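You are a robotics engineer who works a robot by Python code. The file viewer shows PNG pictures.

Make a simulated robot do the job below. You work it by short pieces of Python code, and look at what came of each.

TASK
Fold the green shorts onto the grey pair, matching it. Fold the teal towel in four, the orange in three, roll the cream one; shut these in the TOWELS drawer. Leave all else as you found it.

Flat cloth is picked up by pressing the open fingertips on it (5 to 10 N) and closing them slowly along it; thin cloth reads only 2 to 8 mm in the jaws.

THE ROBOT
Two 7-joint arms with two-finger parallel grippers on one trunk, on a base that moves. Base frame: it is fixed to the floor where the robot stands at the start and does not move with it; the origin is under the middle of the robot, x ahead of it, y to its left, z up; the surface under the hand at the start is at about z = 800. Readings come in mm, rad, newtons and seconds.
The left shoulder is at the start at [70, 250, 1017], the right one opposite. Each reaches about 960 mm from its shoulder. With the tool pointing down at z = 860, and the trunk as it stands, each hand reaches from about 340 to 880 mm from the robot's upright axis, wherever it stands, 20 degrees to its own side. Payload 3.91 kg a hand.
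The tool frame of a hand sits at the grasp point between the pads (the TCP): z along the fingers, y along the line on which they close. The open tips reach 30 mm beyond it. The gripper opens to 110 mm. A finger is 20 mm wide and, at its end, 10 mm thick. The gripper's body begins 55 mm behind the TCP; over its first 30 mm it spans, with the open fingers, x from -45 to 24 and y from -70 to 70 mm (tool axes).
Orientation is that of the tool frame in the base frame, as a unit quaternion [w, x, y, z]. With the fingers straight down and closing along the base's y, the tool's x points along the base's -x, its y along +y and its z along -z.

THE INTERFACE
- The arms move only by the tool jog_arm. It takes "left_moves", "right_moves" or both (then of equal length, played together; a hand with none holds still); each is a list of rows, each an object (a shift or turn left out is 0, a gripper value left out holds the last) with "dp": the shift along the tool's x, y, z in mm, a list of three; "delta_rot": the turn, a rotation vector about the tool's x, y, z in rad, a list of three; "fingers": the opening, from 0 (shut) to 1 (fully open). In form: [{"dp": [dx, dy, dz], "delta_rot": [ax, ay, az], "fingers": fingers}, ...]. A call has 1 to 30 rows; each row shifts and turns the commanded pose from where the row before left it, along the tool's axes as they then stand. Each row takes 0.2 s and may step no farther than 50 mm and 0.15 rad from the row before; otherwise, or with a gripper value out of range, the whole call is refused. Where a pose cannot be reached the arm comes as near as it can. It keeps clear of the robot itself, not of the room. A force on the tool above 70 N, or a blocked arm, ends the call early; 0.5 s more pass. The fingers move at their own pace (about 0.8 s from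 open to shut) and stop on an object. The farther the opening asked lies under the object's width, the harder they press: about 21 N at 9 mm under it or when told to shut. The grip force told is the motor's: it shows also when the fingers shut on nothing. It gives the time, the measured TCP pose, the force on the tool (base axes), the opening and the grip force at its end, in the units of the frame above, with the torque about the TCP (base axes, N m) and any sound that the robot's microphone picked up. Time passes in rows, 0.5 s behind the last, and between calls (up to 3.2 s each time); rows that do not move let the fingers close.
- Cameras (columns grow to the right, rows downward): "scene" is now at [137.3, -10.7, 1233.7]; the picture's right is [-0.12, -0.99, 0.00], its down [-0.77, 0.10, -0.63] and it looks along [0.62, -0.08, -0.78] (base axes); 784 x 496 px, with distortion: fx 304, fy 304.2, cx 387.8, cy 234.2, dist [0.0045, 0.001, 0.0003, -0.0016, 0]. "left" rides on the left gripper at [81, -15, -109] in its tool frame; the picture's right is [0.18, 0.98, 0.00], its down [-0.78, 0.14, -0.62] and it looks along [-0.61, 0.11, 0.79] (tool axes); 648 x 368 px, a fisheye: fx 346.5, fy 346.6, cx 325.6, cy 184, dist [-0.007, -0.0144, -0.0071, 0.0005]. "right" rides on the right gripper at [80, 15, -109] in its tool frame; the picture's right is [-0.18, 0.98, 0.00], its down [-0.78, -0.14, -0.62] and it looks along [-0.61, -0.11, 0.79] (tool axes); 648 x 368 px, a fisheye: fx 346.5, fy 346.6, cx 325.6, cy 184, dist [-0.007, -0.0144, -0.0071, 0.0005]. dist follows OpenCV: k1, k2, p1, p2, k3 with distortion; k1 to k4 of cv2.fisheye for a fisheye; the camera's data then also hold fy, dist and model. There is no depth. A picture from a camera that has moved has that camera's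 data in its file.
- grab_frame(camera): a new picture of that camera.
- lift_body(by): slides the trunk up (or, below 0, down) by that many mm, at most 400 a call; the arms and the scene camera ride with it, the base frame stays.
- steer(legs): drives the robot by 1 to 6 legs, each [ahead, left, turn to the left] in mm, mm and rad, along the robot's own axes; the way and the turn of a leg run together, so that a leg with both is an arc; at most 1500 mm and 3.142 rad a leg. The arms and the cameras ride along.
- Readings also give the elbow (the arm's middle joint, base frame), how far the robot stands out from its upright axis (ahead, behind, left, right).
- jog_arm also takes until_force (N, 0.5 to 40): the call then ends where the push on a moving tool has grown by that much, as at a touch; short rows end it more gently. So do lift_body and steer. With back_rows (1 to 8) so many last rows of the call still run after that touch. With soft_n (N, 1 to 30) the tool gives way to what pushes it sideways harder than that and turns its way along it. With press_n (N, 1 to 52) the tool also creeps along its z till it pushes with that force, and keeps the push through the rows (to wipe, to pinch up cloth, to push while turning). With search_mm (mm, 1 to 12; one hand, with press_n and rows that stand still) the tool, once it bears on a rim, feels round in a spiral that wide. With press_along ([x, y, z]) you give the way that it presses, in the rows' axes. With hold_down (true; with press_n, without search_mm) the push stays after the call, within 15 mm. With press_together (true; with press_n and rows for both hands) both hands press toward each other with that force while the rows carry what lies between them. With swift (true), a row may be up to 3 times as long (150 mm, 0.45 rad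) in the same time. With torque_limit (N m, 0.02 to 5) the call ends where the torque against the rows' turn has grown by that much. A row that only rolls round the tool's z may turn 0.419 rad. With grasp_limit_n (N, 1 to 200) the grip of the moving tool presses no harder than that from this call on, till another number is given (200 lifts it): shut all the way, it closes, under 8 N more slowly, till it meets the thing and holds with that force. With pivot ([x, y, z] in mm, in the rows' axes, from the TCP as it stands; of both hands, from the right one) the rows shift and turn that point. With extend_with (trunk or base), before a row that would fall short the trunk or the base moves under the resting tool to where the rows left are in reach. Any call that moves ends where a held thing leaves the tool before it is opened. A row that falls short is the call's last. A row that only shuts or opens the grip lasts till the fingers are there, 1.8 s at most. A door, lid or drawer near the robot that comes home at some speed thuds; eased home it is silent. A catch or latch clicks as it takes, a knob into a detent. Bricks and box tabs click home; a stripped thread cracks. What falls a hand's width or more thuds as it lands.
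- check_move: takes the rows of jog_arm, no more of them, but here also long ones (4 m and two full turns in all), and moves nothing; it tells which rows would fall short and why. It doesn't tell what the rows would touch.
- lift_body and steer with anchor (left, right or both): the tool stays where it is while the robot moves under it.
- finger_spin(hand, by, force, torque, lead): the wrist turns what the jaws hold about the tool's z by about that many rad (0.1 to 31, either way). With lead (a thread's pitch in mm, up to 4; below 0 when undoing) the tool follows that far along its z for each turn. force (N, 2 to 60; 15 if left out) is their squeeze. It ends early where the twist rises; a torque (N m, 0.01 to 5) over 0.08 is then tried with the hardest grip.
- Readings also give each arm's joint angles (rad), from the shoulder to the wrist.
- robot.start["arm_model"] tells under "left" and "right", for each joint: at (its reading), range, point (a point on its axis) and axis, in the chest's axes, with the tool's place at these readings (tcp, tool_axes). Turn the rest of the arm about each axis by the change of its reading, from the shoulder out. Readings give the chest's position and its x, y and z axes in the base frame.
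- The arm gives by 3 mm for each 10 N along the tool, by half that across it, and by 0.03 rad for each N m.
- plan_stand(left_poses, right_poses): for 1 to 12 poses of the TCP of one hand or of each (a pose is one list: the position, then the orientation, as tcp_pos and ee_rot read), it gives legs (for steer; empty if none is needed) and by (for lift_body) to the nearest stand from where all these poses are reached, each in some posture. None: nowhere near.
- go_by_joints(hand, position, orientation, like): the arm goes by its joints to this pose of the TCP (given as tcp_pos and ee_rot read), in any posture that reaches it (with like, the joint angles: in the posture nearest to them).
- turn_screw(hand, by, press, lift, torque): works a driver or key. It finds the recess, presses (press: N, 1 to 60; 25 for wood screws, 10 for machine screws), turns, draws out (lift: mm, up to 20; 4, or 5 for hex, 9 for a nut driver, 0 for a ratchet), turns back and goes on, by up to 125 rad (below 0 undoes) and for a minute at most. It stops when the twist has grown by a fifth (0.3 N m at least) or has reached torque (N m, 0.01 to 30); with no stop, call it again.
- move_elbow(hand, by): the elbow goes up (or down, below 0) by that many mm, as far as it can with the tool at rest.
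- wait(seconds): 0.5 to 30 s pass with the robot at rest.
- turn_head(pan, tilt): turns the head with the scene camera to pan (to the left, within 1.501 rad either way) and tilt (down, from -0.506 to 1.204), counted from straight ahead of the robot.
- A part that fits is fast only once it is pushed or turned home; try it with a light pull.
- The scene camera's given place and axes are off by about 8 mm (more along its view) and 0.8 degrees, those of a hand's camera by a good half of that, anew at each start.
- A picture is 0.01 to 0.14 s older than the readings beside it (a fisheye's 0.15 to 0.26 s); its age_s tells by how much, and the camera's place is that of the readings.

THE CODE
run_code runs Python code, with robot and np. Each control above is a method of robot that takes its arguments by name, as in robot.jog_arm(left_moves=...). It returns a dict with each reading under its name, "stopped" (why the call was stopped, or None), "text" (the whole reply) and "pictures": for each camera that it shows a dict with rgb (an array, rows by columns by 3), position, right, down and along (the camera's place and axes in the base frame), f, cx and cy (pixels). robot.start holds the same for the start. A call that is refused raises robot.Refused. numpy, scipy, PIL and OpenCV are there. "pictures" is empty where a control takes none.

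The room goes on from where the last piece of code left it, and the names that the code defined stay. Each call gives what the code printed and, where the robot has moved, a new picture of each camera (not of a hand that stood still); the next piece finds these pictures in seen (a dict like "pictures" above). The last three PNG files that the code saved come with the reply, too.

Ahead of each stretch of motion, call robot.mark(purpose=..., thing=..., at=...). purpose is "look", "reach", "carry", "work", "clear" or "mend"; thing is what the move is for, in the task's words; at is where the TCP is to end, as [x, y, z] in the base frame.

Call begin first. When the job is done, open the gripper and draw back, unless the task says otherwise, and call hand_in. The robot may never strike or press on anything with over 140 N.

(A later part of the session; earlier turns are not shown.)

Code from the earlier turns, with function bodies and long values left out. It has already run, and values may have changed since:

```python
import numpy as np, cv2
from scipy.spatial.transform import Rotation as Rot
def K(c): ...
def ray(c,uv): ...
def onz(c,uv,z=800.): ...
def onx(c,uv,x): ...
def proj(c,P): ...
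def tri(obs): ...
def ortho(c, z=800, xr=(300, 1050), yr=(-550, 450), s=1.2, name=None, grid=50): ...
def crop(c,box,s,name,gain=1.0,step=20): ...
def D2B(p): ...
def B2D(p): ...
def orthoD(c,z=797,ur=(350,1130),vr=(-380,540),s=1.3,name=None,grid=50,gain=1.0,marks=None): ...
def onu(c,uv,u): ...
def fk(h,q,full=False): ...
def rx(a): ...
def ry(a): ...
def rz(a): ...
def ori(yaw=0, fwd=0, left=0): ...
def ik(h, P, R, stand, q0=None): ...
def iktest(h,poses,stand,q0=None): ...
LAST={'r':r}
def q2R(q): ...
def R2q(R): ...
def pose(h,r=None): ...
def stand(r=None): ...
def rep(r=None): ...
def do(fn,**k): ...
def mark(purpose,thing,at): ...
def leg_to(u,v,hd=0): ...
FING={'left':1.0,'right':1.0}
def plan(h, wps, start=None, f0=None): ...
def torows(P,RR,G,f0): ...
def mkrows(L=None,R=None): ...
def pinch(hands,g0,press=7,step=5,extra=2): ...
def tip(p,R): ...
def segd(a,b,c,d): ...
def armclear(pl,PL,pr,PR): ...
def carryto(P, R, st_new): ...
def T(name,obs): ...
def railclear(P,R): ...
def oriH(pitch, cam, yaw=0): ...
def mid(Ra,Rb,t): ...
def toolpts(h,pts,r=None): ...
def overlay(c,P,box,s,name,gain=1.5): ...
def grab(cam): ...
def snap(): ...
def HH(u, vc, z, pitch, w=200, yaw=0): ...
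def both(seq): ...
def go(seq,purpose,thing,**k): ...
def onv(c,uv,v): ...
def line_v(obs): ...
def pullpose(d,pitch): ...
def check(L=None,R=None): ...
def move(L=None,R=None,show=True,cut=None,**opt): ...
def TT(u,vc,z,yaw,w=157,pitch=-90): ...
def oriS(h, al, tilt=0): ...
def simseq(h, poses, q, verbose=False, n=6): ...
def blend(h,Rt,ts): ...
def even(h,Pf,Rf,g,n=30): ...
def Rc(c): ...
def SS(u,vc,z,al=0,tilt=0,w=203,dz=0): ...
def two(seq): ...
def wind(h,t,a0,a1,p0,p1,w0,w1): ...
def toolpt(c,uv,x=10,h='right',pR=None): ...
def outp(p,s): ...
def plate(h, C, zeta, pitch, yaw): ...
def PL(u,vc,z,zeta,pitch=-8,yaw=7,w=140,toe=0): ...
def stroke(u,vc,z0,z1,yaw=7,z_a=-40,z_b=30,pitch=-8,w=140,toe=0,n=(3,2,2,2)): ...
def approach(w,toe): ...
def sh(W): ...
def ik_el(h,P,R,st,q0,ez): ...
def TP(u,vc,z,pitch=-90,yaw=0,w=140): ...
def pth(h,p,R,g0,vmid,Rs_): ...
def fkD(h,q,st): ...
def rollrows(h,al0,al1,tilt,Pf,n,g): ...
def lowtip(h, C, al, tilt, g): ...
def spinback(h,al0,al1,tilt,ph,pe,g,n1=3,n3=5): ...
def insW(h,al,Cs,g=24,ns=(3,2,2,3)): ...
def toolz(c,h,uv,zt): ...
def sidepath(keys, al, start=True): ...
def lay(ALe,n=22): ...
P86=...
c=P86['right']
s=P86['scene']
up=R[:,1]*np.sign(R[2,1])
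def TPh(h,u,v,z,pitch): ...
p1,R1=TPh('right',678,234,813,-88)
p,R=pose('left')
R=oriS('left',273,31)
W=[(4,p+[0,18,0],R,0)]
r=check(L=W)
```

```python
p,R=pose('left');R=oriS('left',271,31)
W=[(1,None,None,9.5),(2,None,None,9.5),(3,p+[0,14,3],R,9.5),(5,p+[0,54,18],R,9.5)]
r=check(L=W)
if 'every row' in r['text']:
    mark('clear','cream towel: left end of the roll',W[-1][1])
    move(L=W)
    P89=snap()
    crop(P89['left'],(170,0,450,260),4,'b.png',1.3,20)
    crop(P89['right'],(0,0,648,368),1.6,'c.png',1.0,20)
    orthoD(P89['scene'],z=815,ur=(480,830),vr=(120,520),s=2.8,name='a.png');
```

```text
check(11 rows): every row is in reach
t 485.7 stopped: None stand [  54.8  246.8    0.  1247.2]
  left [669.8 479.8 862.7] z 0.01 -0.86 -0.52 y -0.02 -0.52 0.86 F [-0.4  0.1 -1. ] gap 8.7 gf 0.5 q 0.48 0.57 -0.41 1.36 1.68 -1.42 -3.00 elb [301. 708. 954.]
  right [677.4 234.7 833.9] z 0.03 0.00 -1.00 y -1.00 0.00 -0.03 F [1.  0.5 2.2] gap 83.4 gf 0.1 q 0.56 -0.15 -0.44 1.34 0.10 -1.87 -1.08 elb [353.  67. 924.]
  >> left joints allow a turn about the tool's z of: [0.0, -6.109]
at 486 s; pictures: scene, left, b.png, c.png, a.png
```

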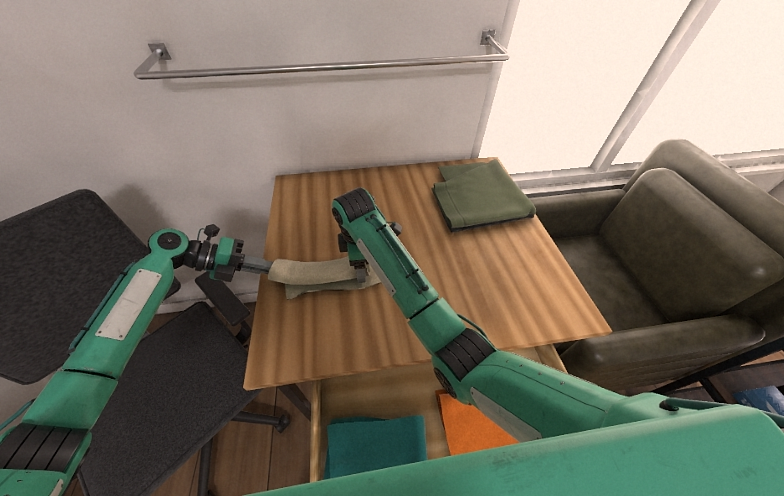

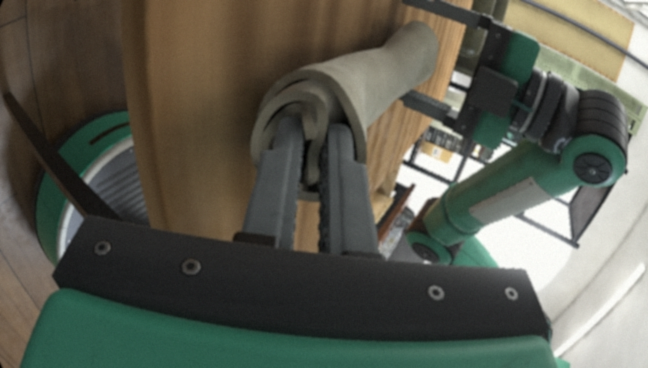

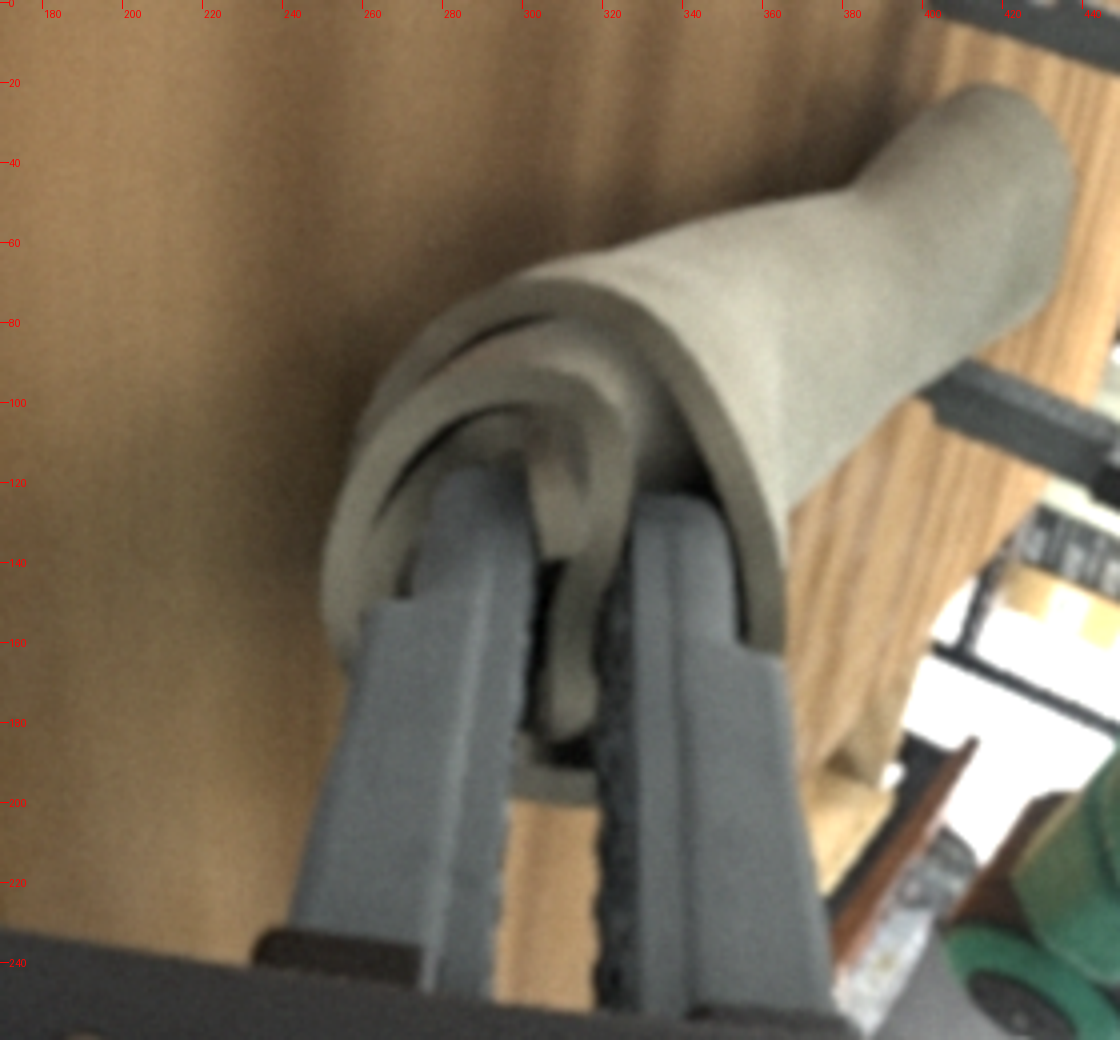

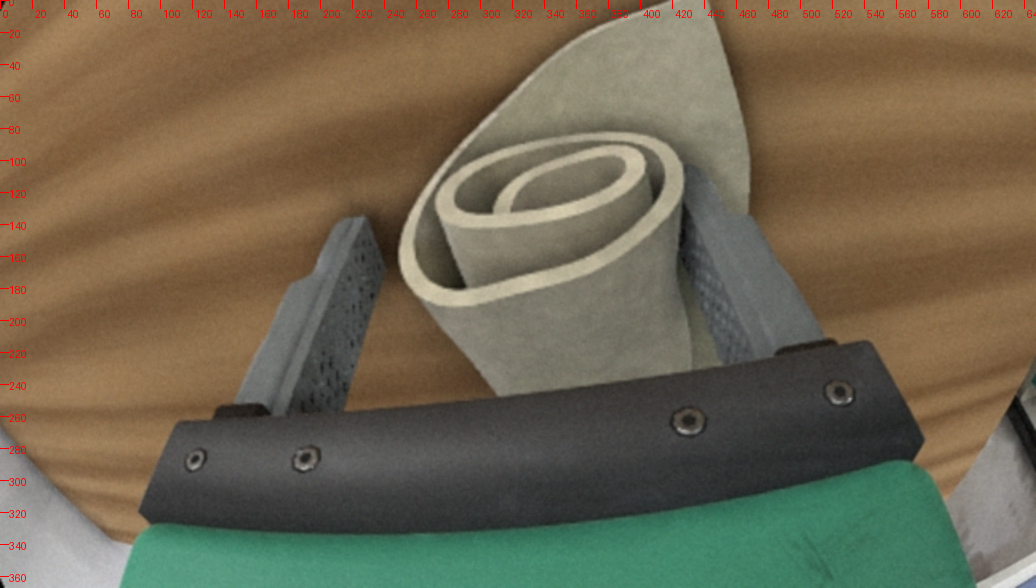

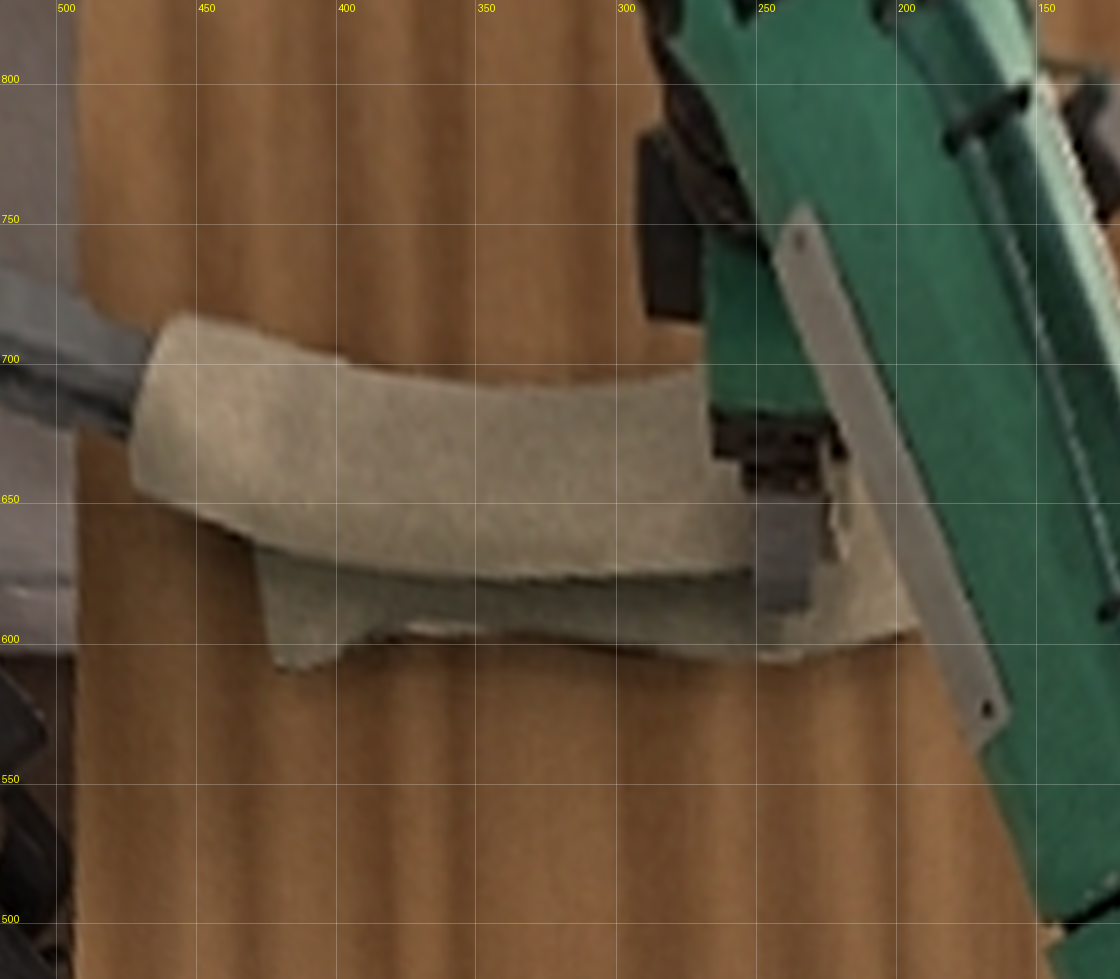

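```python
p,R=pose('left');R=oriS('left',271,31)
W=[(7,p+[0,-50,-17],R,None)]
r=check(L=W)
if 'every row' in r['text']:
    mark('mend','cream towel: roll back in line with its tail',W[-1][1])
    move(L=W)
    P90=snap()
    crop(P90['left'],(170,0,450,260),4,'b.png',1.3,20)
    crop(P90['right'],(0,0,648,368),1.6,'c.png',1.0,20)
    orthoD(P90['scene'],z=815,ur=(480,830),vr=(120,520),s=2.8,name='a.png');
```

```text
check(7 rows): every row is in reach
t 487.5 stopped: None stand [  54.8  246.8    0.  1247.2]
  left [669.2 429.5 845.4] z -0.00 -0.86 -0.52 y -0.02 -0.52 0.86 F [-0.2  1.5 -0.5] gap 8.7 gf 0.6 q 0.48 0.50 -0.46 1.36 1.63 -1.36 -2.96 elb [307. 682. 941.]
  right [677.3 234.5 833.9] z 0.03 0.00 -1.00 y -1.00 0.00 -0.03 F [ 0.9 -0.1  2.1] gap 83.4 gf 0.0 q 0.56 -0.15 -0.44 1.33 0.10 -1.87 -1.08 elb [353.  67. 924.]
  >> left joints allow a turn about the tool's z of: [0.0, -5.934]
at 488 s; pictures: scene, left, b.png, c.png, a.png
```

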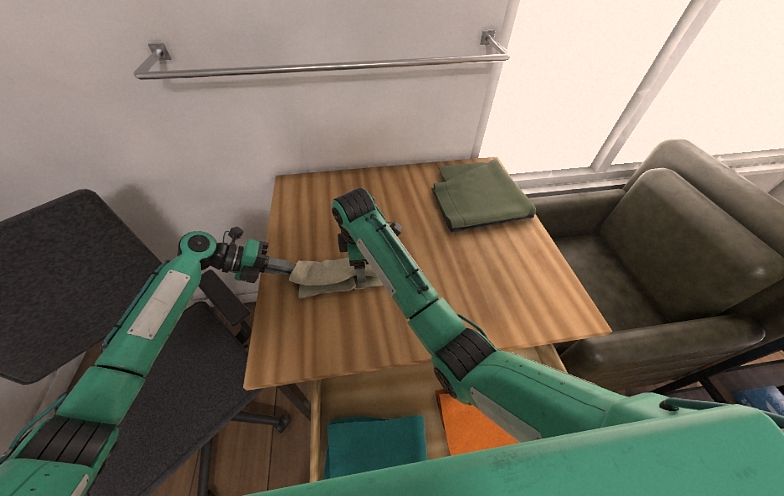

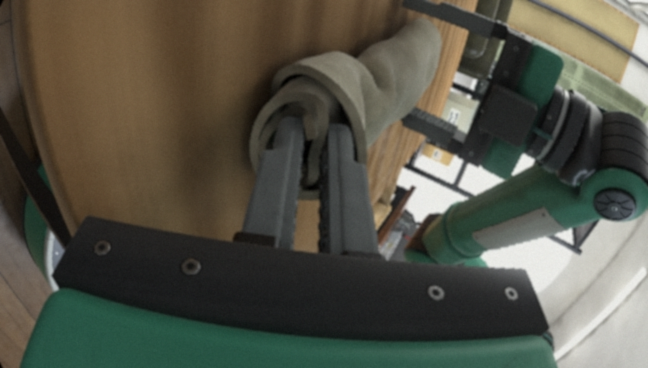

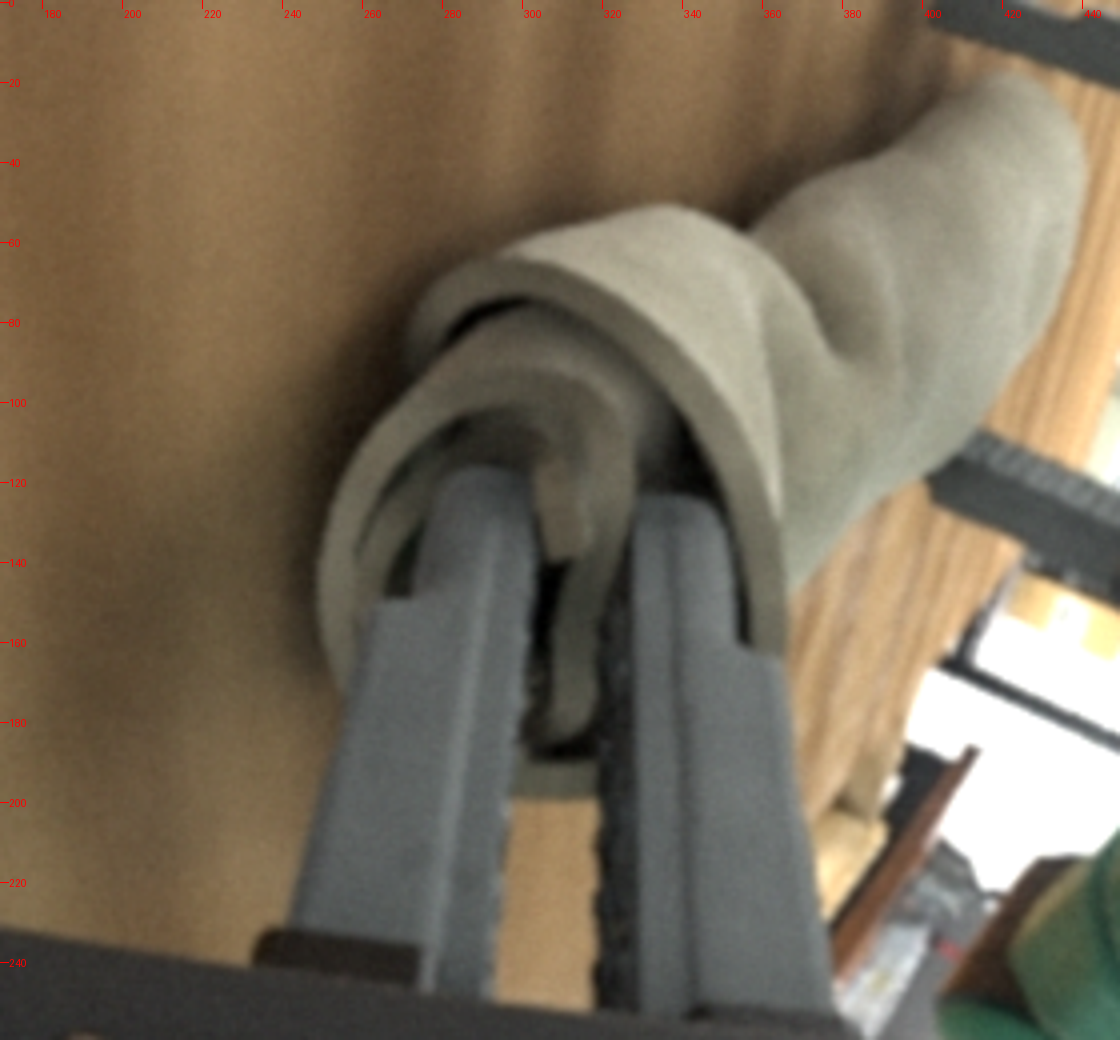

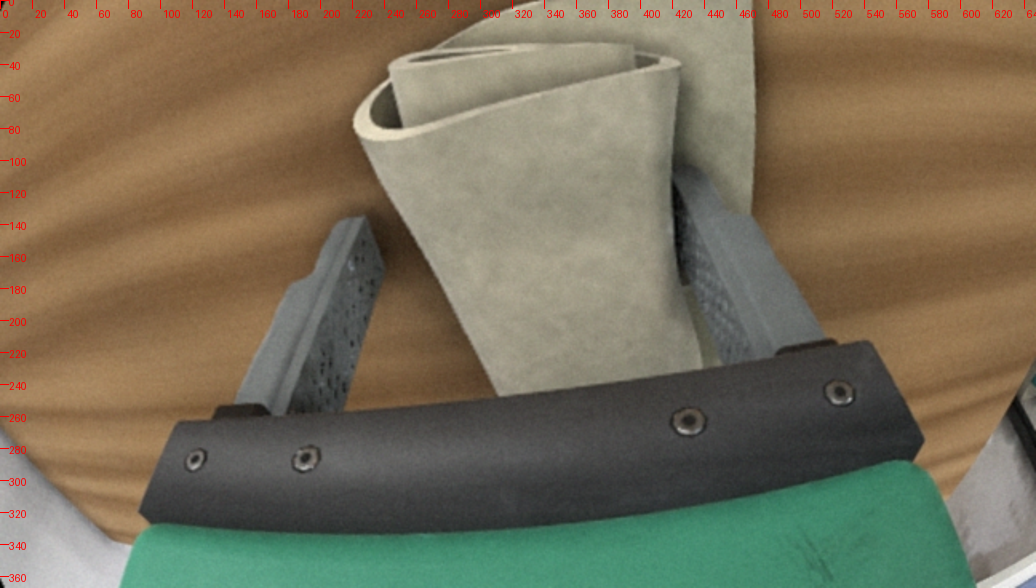

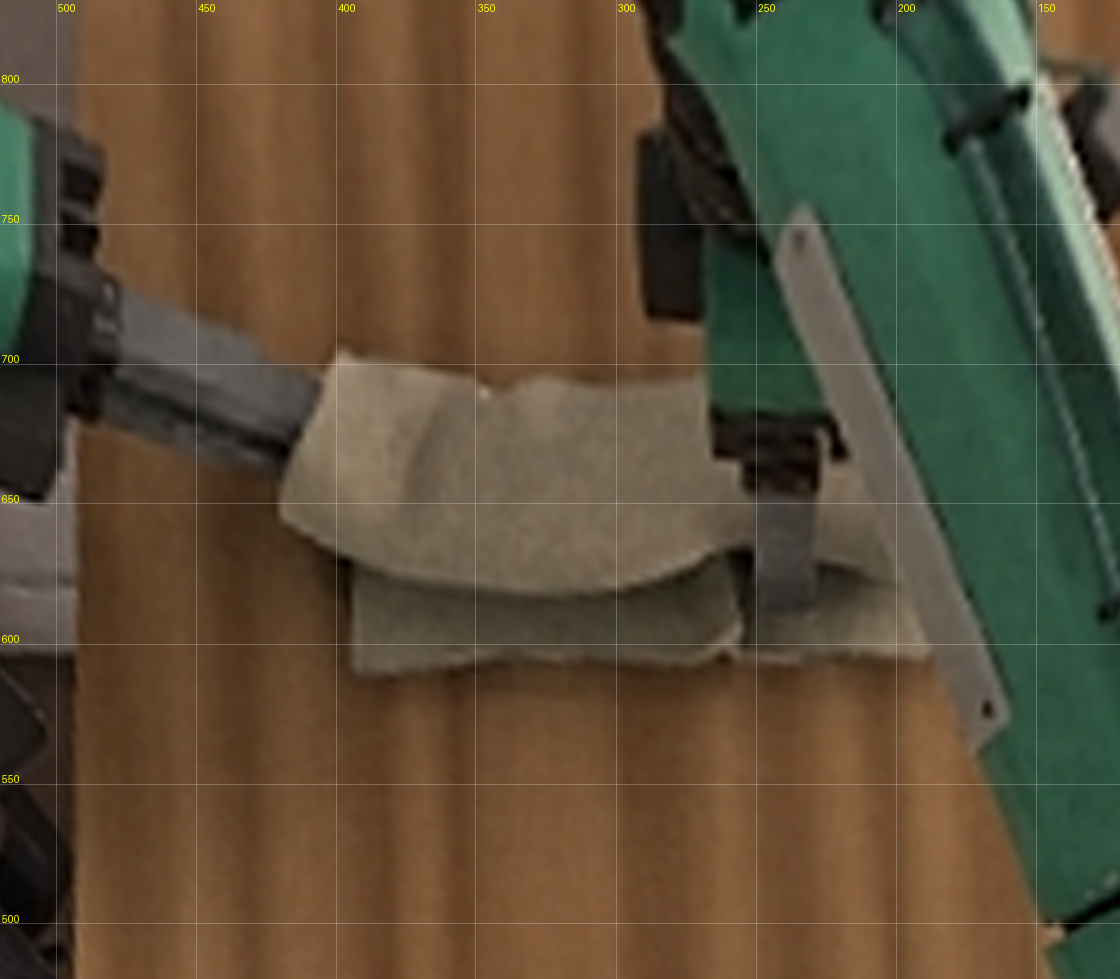

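```python
p,R=pose('right');pl,Rl=pose('left')
a=TPh('right',677,234.5,812,-89);b=TPh('right',672,234.5,810.5,-95);c_=TPh('right',670,234.5,808.5,-99)
WR=[(2,a[0],a[1],84),(2,a[0],a[1],84),(4,b[0],b[1],52),(4,c_[0],c_[1],30)]
WL=[(2,pl,Rl,None),(4,pl+[0,9,0],Rl,None)]
r=check(L=WL,R=WR)
if 'every row' in r['text']:
    mark('reach','cream towel: grip across the roll',c_[0])
    move(L=WL,R=WR,show=False)
    r=do('jog_arm',right_moves=[{'fingers':0.0}],grasp_limit_n=7);FING['right']=0.;rep(r)
    P91=snap()
    crop(P91['left'],(170,0,450,260),4,'b.png',1.3,20)
    crop(P91['right'],(0,0,648,368),1.6,'c.png',1.0,20)
    orthoD(P91['scene'],z=815,ur=(480,830),vr=(120,520),s=2.8,name='a.png');
```

```text
check(12 rows): every row is in reach
t 491.2 stopped: None stand [  54.8  246.8    0.  1247.2]
  left [670.3 438.2 845.3] z -0.00 -0.86 -0.52 y -0.02 -0.52 0.86 F [-0.3  0.8 -0.5] gap 8.7 gf 0.2 q 0.48 0.51 -0.45 1.35 1.64 -1.37 -2.98 elb [307. 686. 943.]
  right [675.6 235.4 838.9] z -0.16 -0.00 -0.99 y -0.99 0.00 0.16 F [1.1 0.6 3.7] gap 28.0 gf 4.3 q 0.64 -0.19 -0.39 1.20 0.17 -1.99 -1.10 elb [375.  80. 945.]
  >> right joints allow a turn about the tool's z of: [0.349, -2.269]
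at 491 s; pictures: scene, right, left, b.png, c.png, a.png
```

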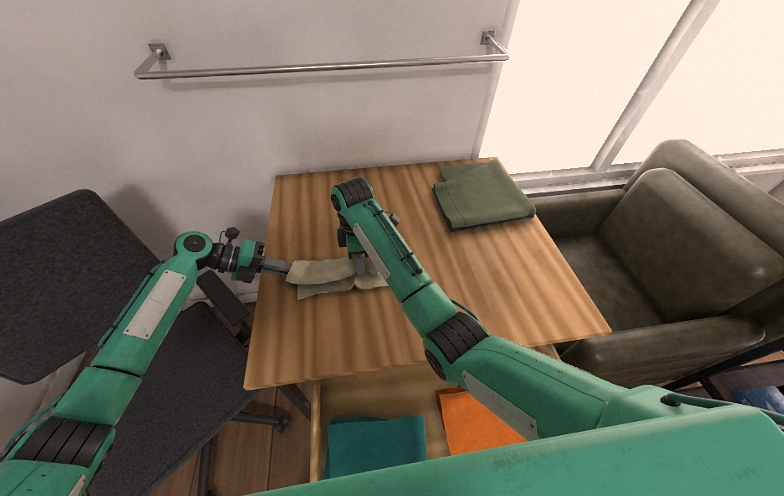

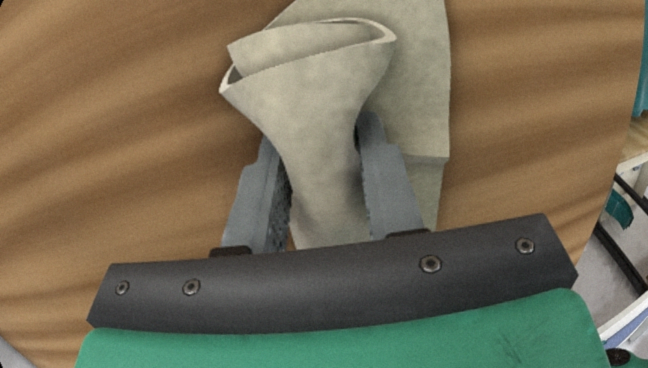

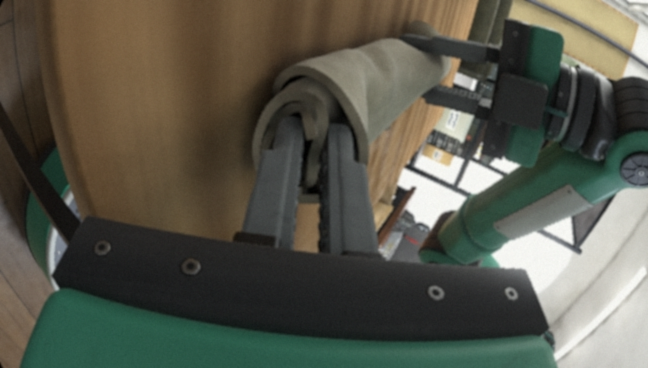

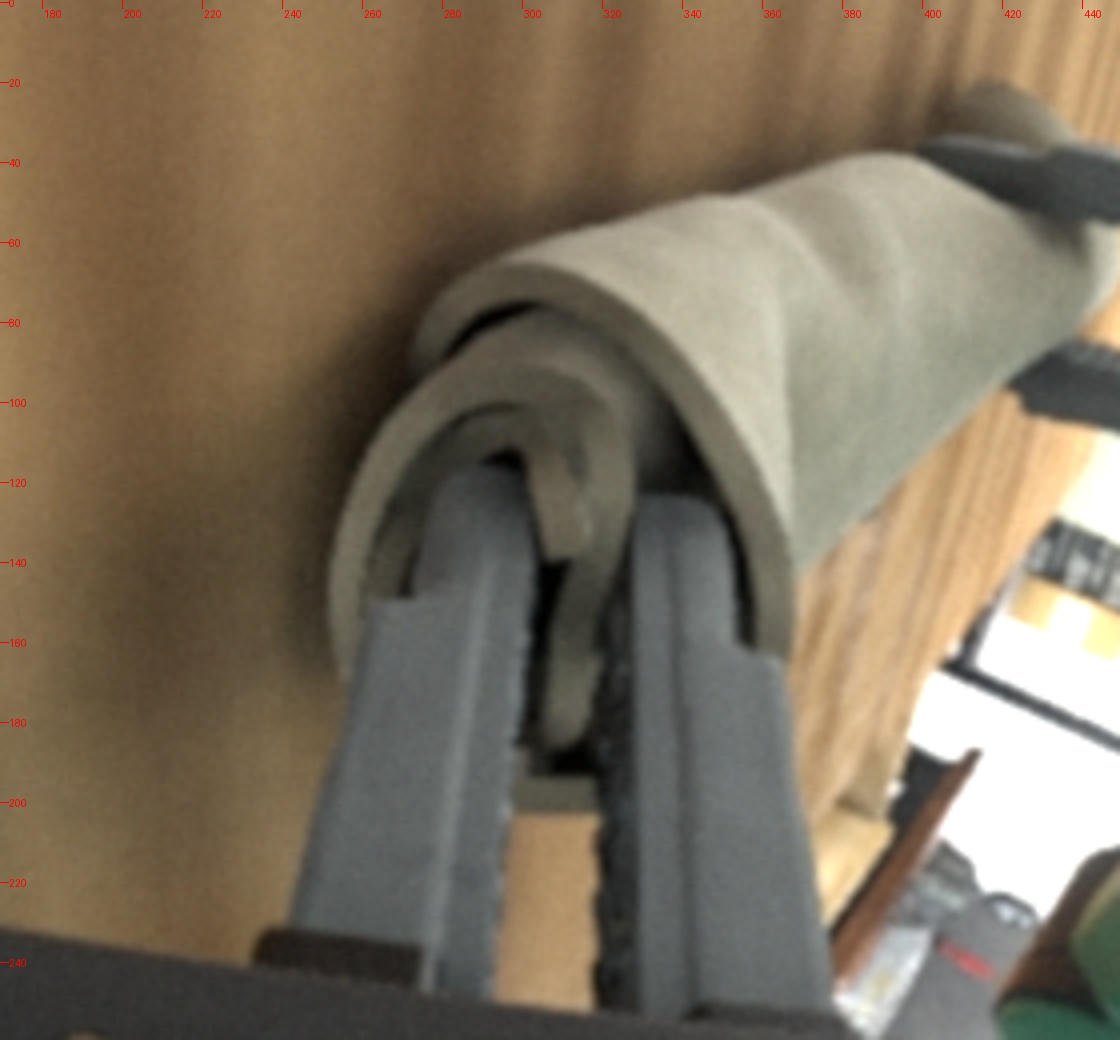

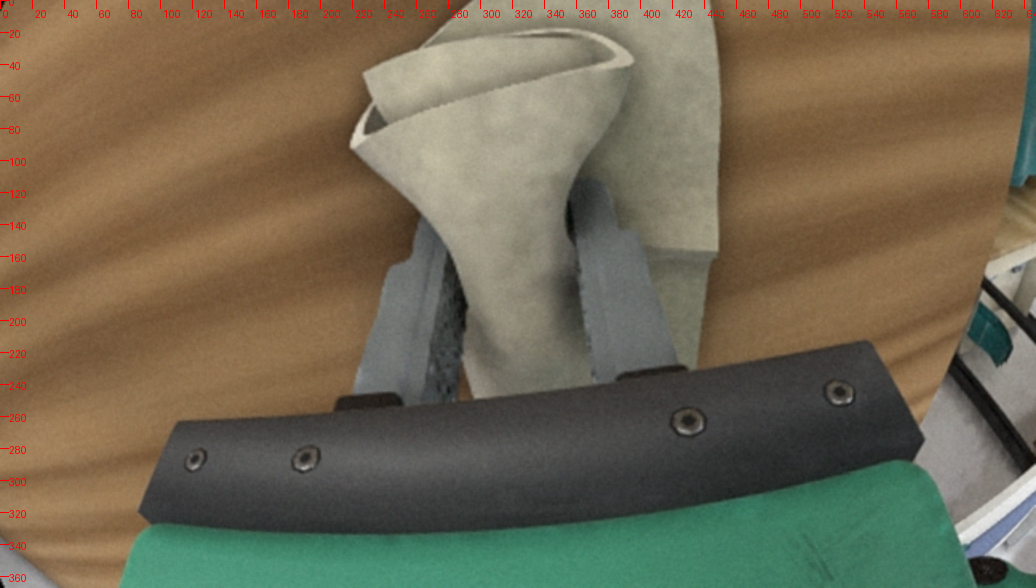

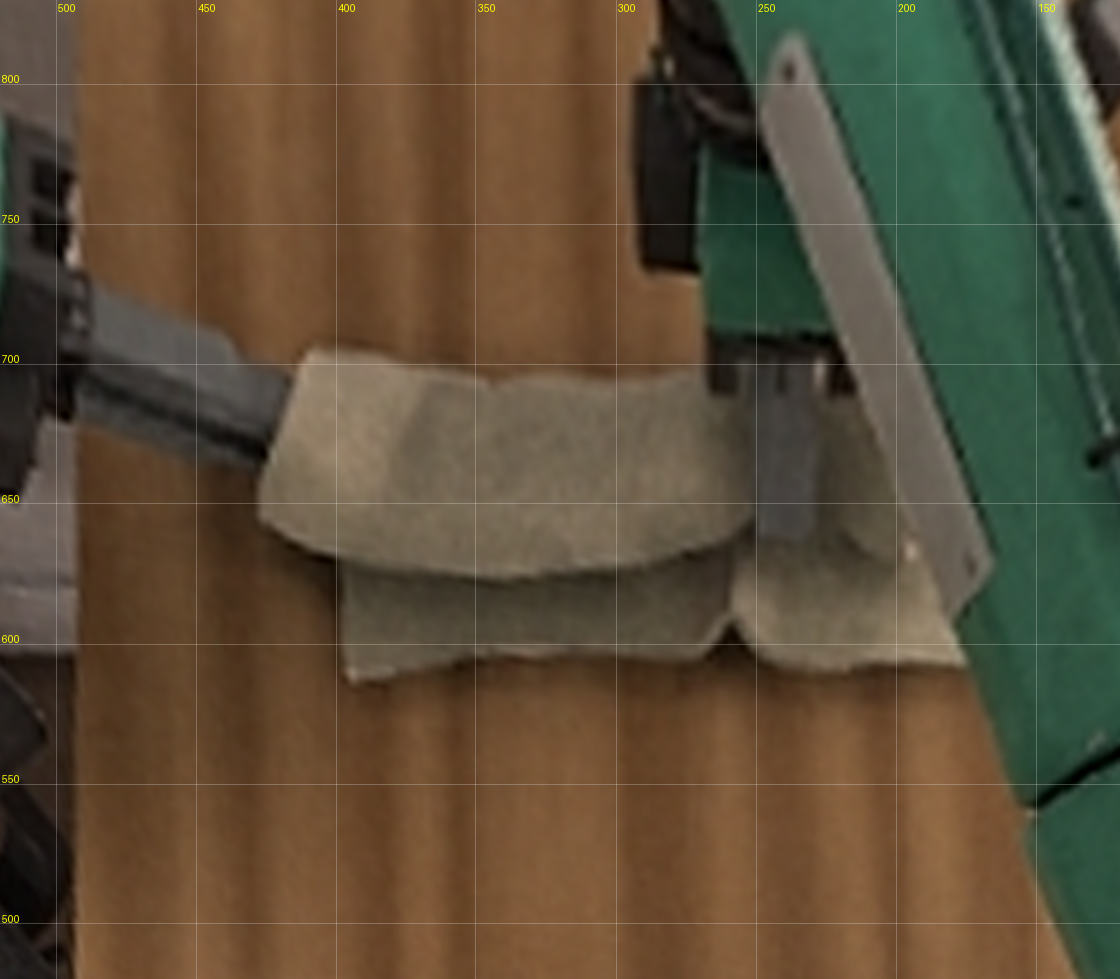

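```python
p,R=pose('left');R=oriS('left',270,31)
W=[(1,None,None,14),(2,None,None,14),(3,p+[0,14,3],R,14),(5,p+[0,46,12],R,14)]
r=check(L=W)
if 'every row' in r['text']:
    mark('clear','cream towel: left end of the roll',W[-1][1])
    move(L=W)
    P92=snap()
    crop(P92['left'],(170,0,450,260),4,'b.png',1.3,20)
    crop(P92['right'],(0,0,648,368),1.6,'c.png',1.0,20)
    orthoD(P92['scene'],z=815,ur=(480,830),vr=(120,520),s=2.8,name='a.png');
```

```text
check(11 rows): every row is in reach
t 493.9 stopped: None stand [  54.8  246.8    0.  1247.4]
  left [669.4 485.3 857.3] z -0.00 -0.86 -0.52 y -0.00 -0.52 0.86 F [-0.3  0.6 -0.5] gap 13.7 gf 0.2 q 0.48 0.57 -0.40 1.34 1.68 -1.43 -3.00 elb [300. 707. 954.]
  right [674.8 235.5 838.9] z -0.16 0.00 -0.99 y -0.99 0.00 0.16 F [1.5 0.5 3.9] gap 26.6 gf 6.1 q 0.64 -0.19 -0.39 1.20 0.17 -2.00 -1.10 elb [376.  80. 944.]
  >> left joints allow a turn about the tool's z of: [0.0, -6.109]
at 494 s; pictures: scene, left, b.png, c.png, a.png
```

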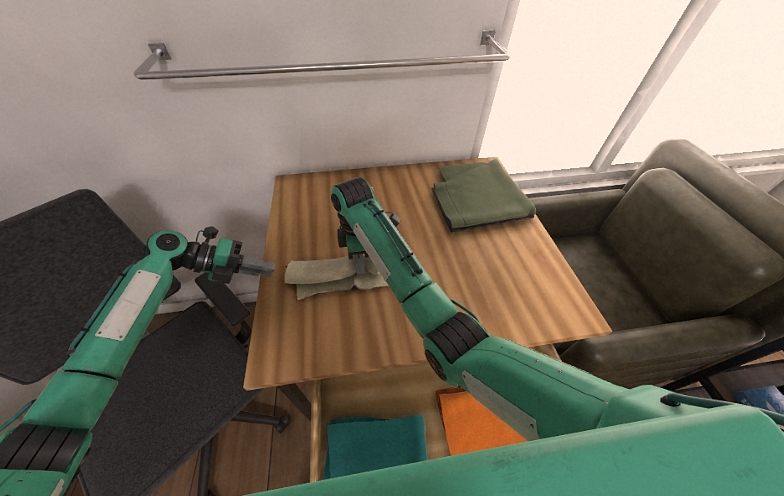

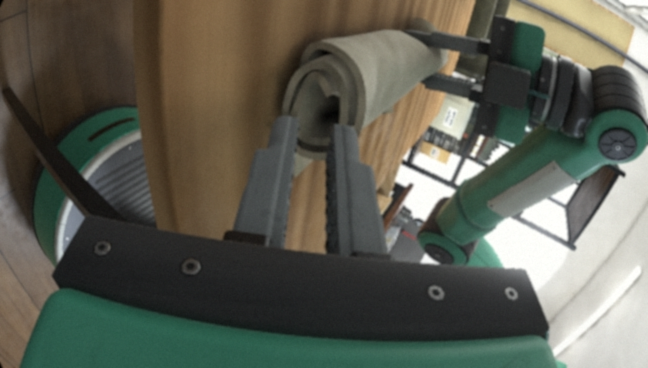

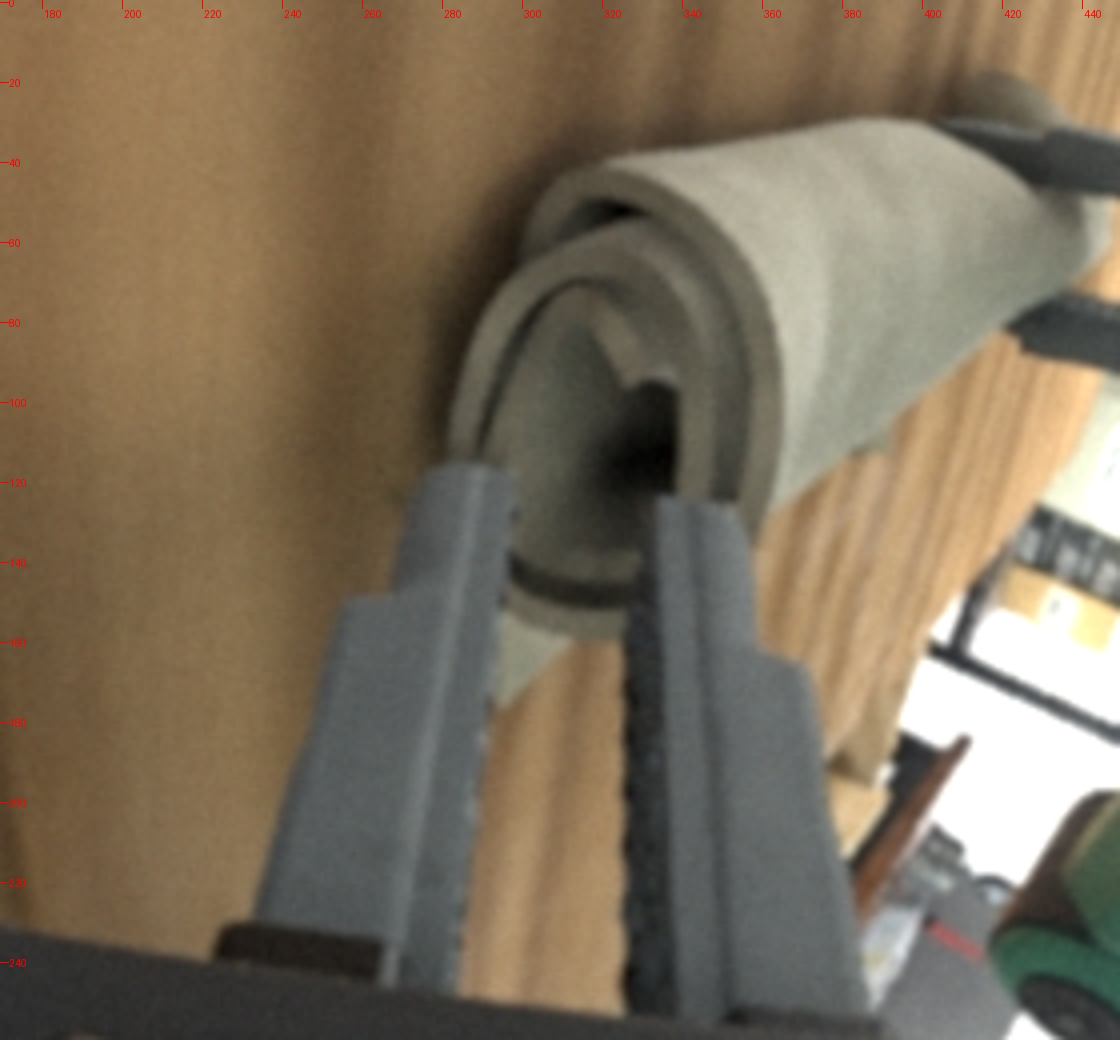

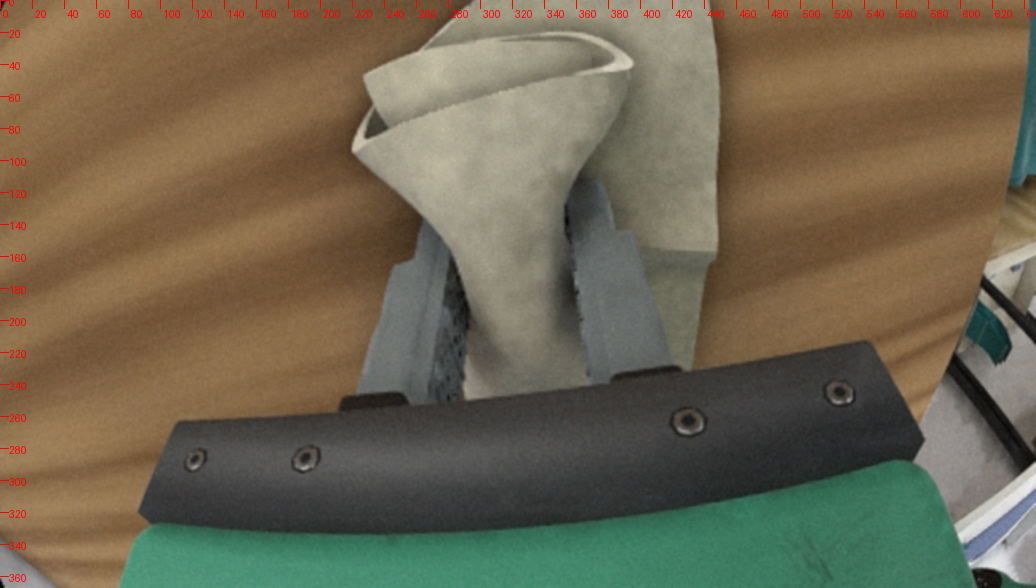

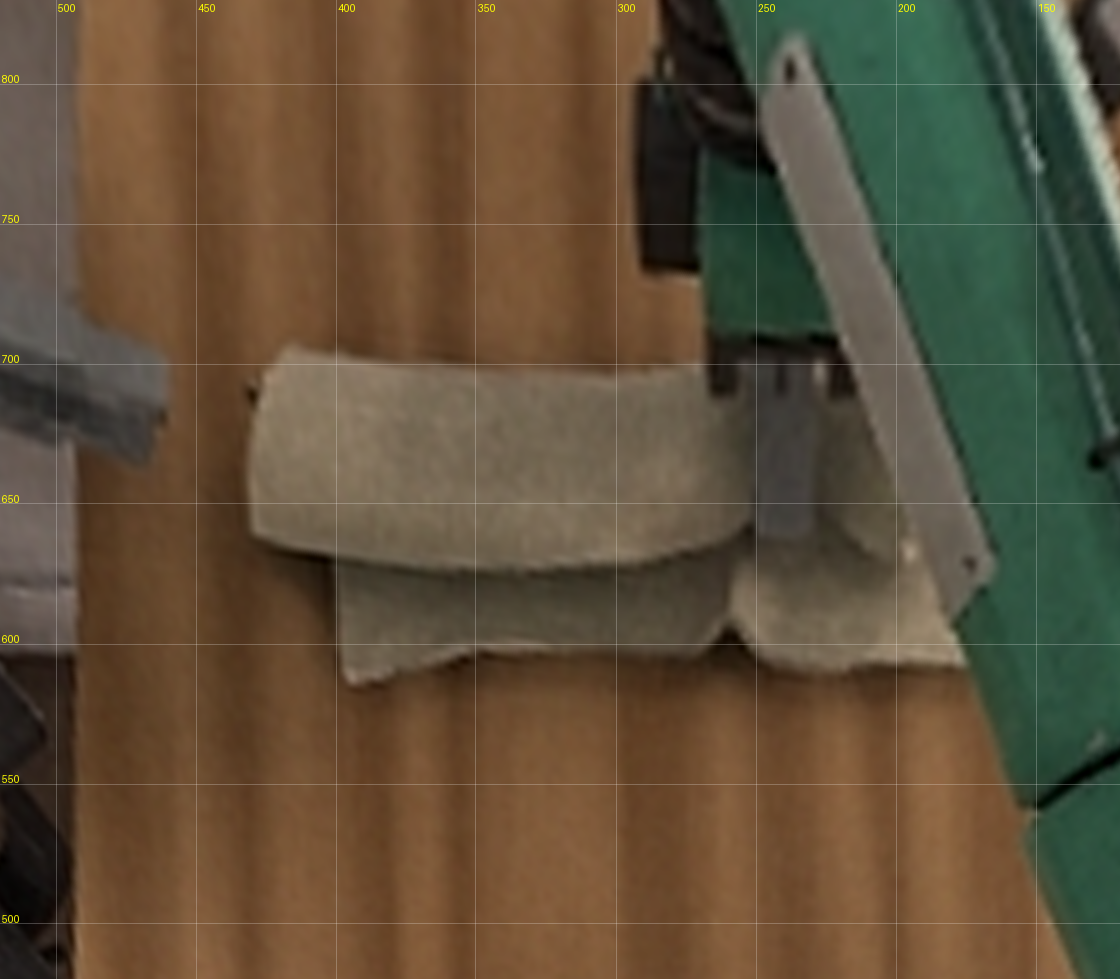

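```python
mark('reach','cream towel: grip across the roll',(675,375,840))
r=do('lift_body',by=70,anchor='right');rep(r)
p,R=pose('left')
p1,R1=TPh('left',671,376,813.5,-91)
W=[(7,[670,455,922],mid(R,R1,.42),50),(8,p1+[0,10,46],mid(R,R1,.95),88),(5,p1,R1,88)]
r=check(L=W)
if 'every row' in r['text']:
    move(L=W)
    P93=snap()
    crop(P93['left'],(0,0,648,368),1.6,'b.png',1.2,20)
```

```text
t 495.6 stopped: None stand [  54.8  246.8    0.  1317.1]
  left [670.  484.9 927.6] z -0.00 -0.86 -0.52 y -0.00 -0.52 0.86 F [-0.1  0.8 -0.8] gap 13.7 gf 0.0 q 0.48 0.58 -0.41 1.33 1.70 -1.42 -3.00 elb [ 302.  709. 1025.]
  right [675.1 235.6 838.4] z -0.16 -0.00 -0.99 y -0.99 0.00 0.16 F [ 1.1 -0.2  4.4] gap 26.6 gf 5.7 q 0.61 -0.18 -0.40 1.06 0.15 -1.83 -1.12 elb [ 366.   78. 1007.]
check(20 rows): every row is in reach
t 499.8 stopped: None stand [  54.8  246.8    0.  1316.9]
  left [671.3 374.6 844.1] z -0.02 0.00 -1.00 y 1.00 -0.00 -0.02 F [-0.3  0.7 -0.4] gap 88.5 gf 0.1 q 0.65 0.28 -0.80 1.36 0.64 -1.69 -0.91 elb [ 374.  593. 1016.]
  right [675.2 235.5 838.6] z -0.16 0.00 -0.99 y -0.99 0.00 0.16 F [ 0.9 -0.1  4. ] gap 26.6 gf 5.7 q 0.61 -0.18 -0.40 1.06 0.15 -1.83 -1.11 elb [ 366.   78. 1007.]
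  >> left joints allow a turn about the tool's z of: [2.269, -2.793]
at 500 s; pictures: scene, left, b.png
```

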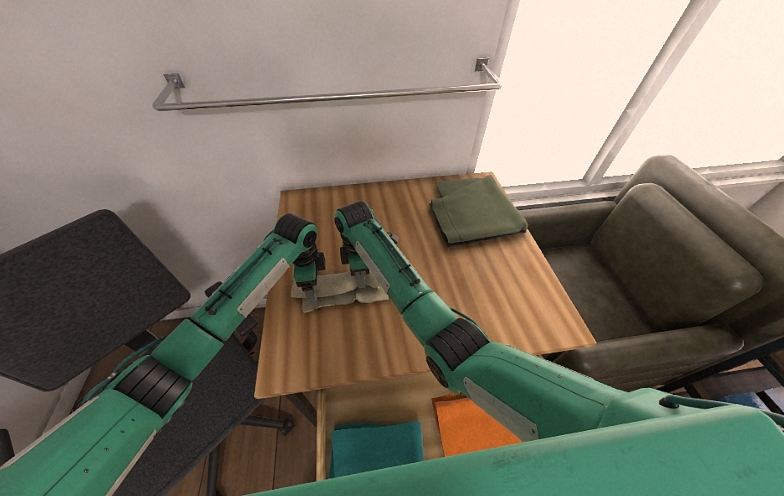

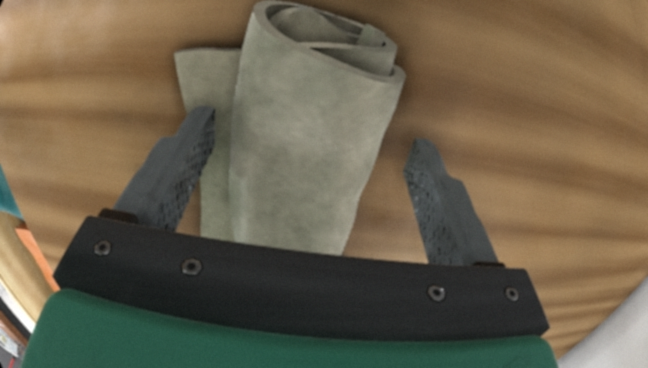

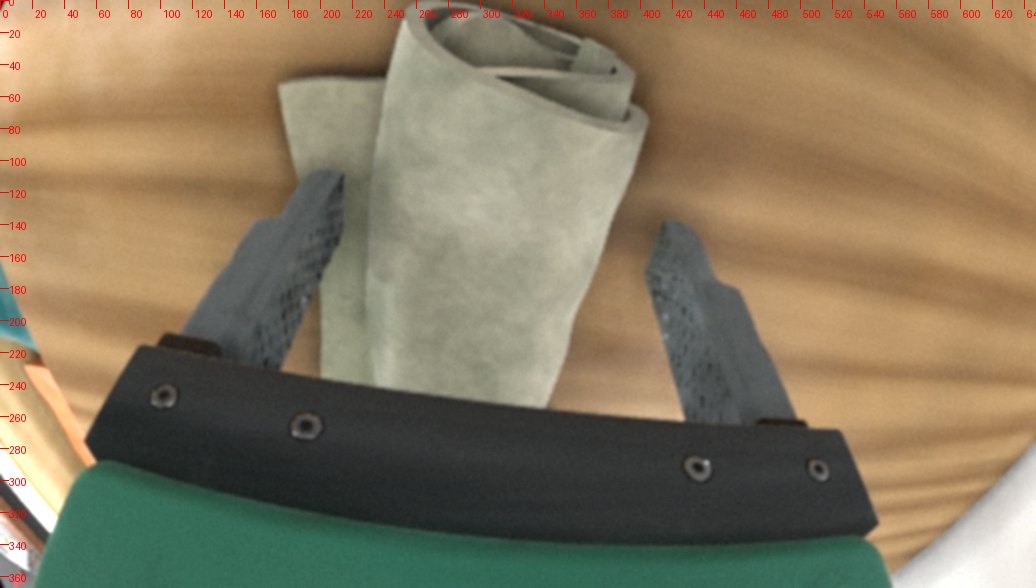

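```python
b=TPh('left',669,375,811.5,-95);c_=TPh('left',669,375,809.5,-99)
WL=[(4,b[0],b[1],52),(3,c_[0],c_[1],30)]
r=check(L=WL)
if 'every row' in r['text']:
    move(L=WL,show=False)
    r=do('jog_arm',left_moves=[{'fingers':0.0},{'dp':[0,0,0]},{'dp':[0,0,0]}],grasp_limit_n=7);FING['left']=0.;rep(r)
    L_,R_=two([(4,TP(665,305.3,823,-82,0,142)),(4,TP(655,305.3,830,-59,0,144)),(5,TP(645,305.3,826,-36,0,144))])
    r=check(L=L_,R=R_)
    if 'every row' in r['text'] and LAST['r']['left_finger_gap']>18:
        mark('work','cream towel: roll over the end of its tail',(621,305,844))
        move(L=L_,R=R_)
        P94=snap()
        crop(P94['left'],(0,0,648,368),1.6,'b.png',1.2,20)
        crop(P94['right'],(0,0,648,368),1.6,'c.png',1.0,20)
        orthoD(P94['scene'],z=815,ur=(480,830),vr=(120,520),s=2.8,name='a.png');
```

```text
check(7 rows): every row is in reach
t 503.2 stopped: None stand [  54.8  246.7    0.  1316.9]
  left [674.5 375.4 840.2] z -0.16 -0.01 -0.99 y 0.99 0.00 -0.16 F [0.2 0.4 2.4] gap 24.1 gf 6.1 q 0.69 0.24 -0.78 1.23 0.71 -1.75 -0.95 elb [ 389.  578. 1025.]
  right [675.1 235.5 838.7] z -0.16 0.00 -0.99 y -0.99 0.00 0.16 F [1.  0.4 3.9] gap 26.6 gf 5.2 q 0.61 -0.18 -0.40 1.06 0.15 -1.83 -1.11 elb [ 366.   78. 1007.]
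  >> left joints allow a turn about the tool's z of: [2.269, -3.491]
check(13 rows): every row is in reach
t 506.2 stopped: None stand [  54.8  246.8    0.  1317.2]
  left [619.7 376.3 842.9] z 0.81 -0.01 -0.59 y 0.59 -0.00 0.81 F [-0.3 -2.8 -0.1] gap 20.7 gf 6.0 q 0.26 0.48 -0.93 1.81 -0.34 -1.06 -0.43 elb [233. 667. 970.]
  right [619.7 233.7 842.6] z 0.81 0.00 -0.59 y -0.59 -0.01 -0.81 F [0.2 3.2 0.5] gap 24.9 gf 5.8 q 0.12 0.06 -0.72 1.67 -0.56 -1.03 -0.69 elb [188. -13. 922.]
  >> left joints allow a turn about the tool's z of: [3.84, -2.269]
  >> right joints allow a turn about the tool's z of: [0.698, -3.84]
at 506 s; pictures: scene, right, left, b.png, c.png, a.png
```

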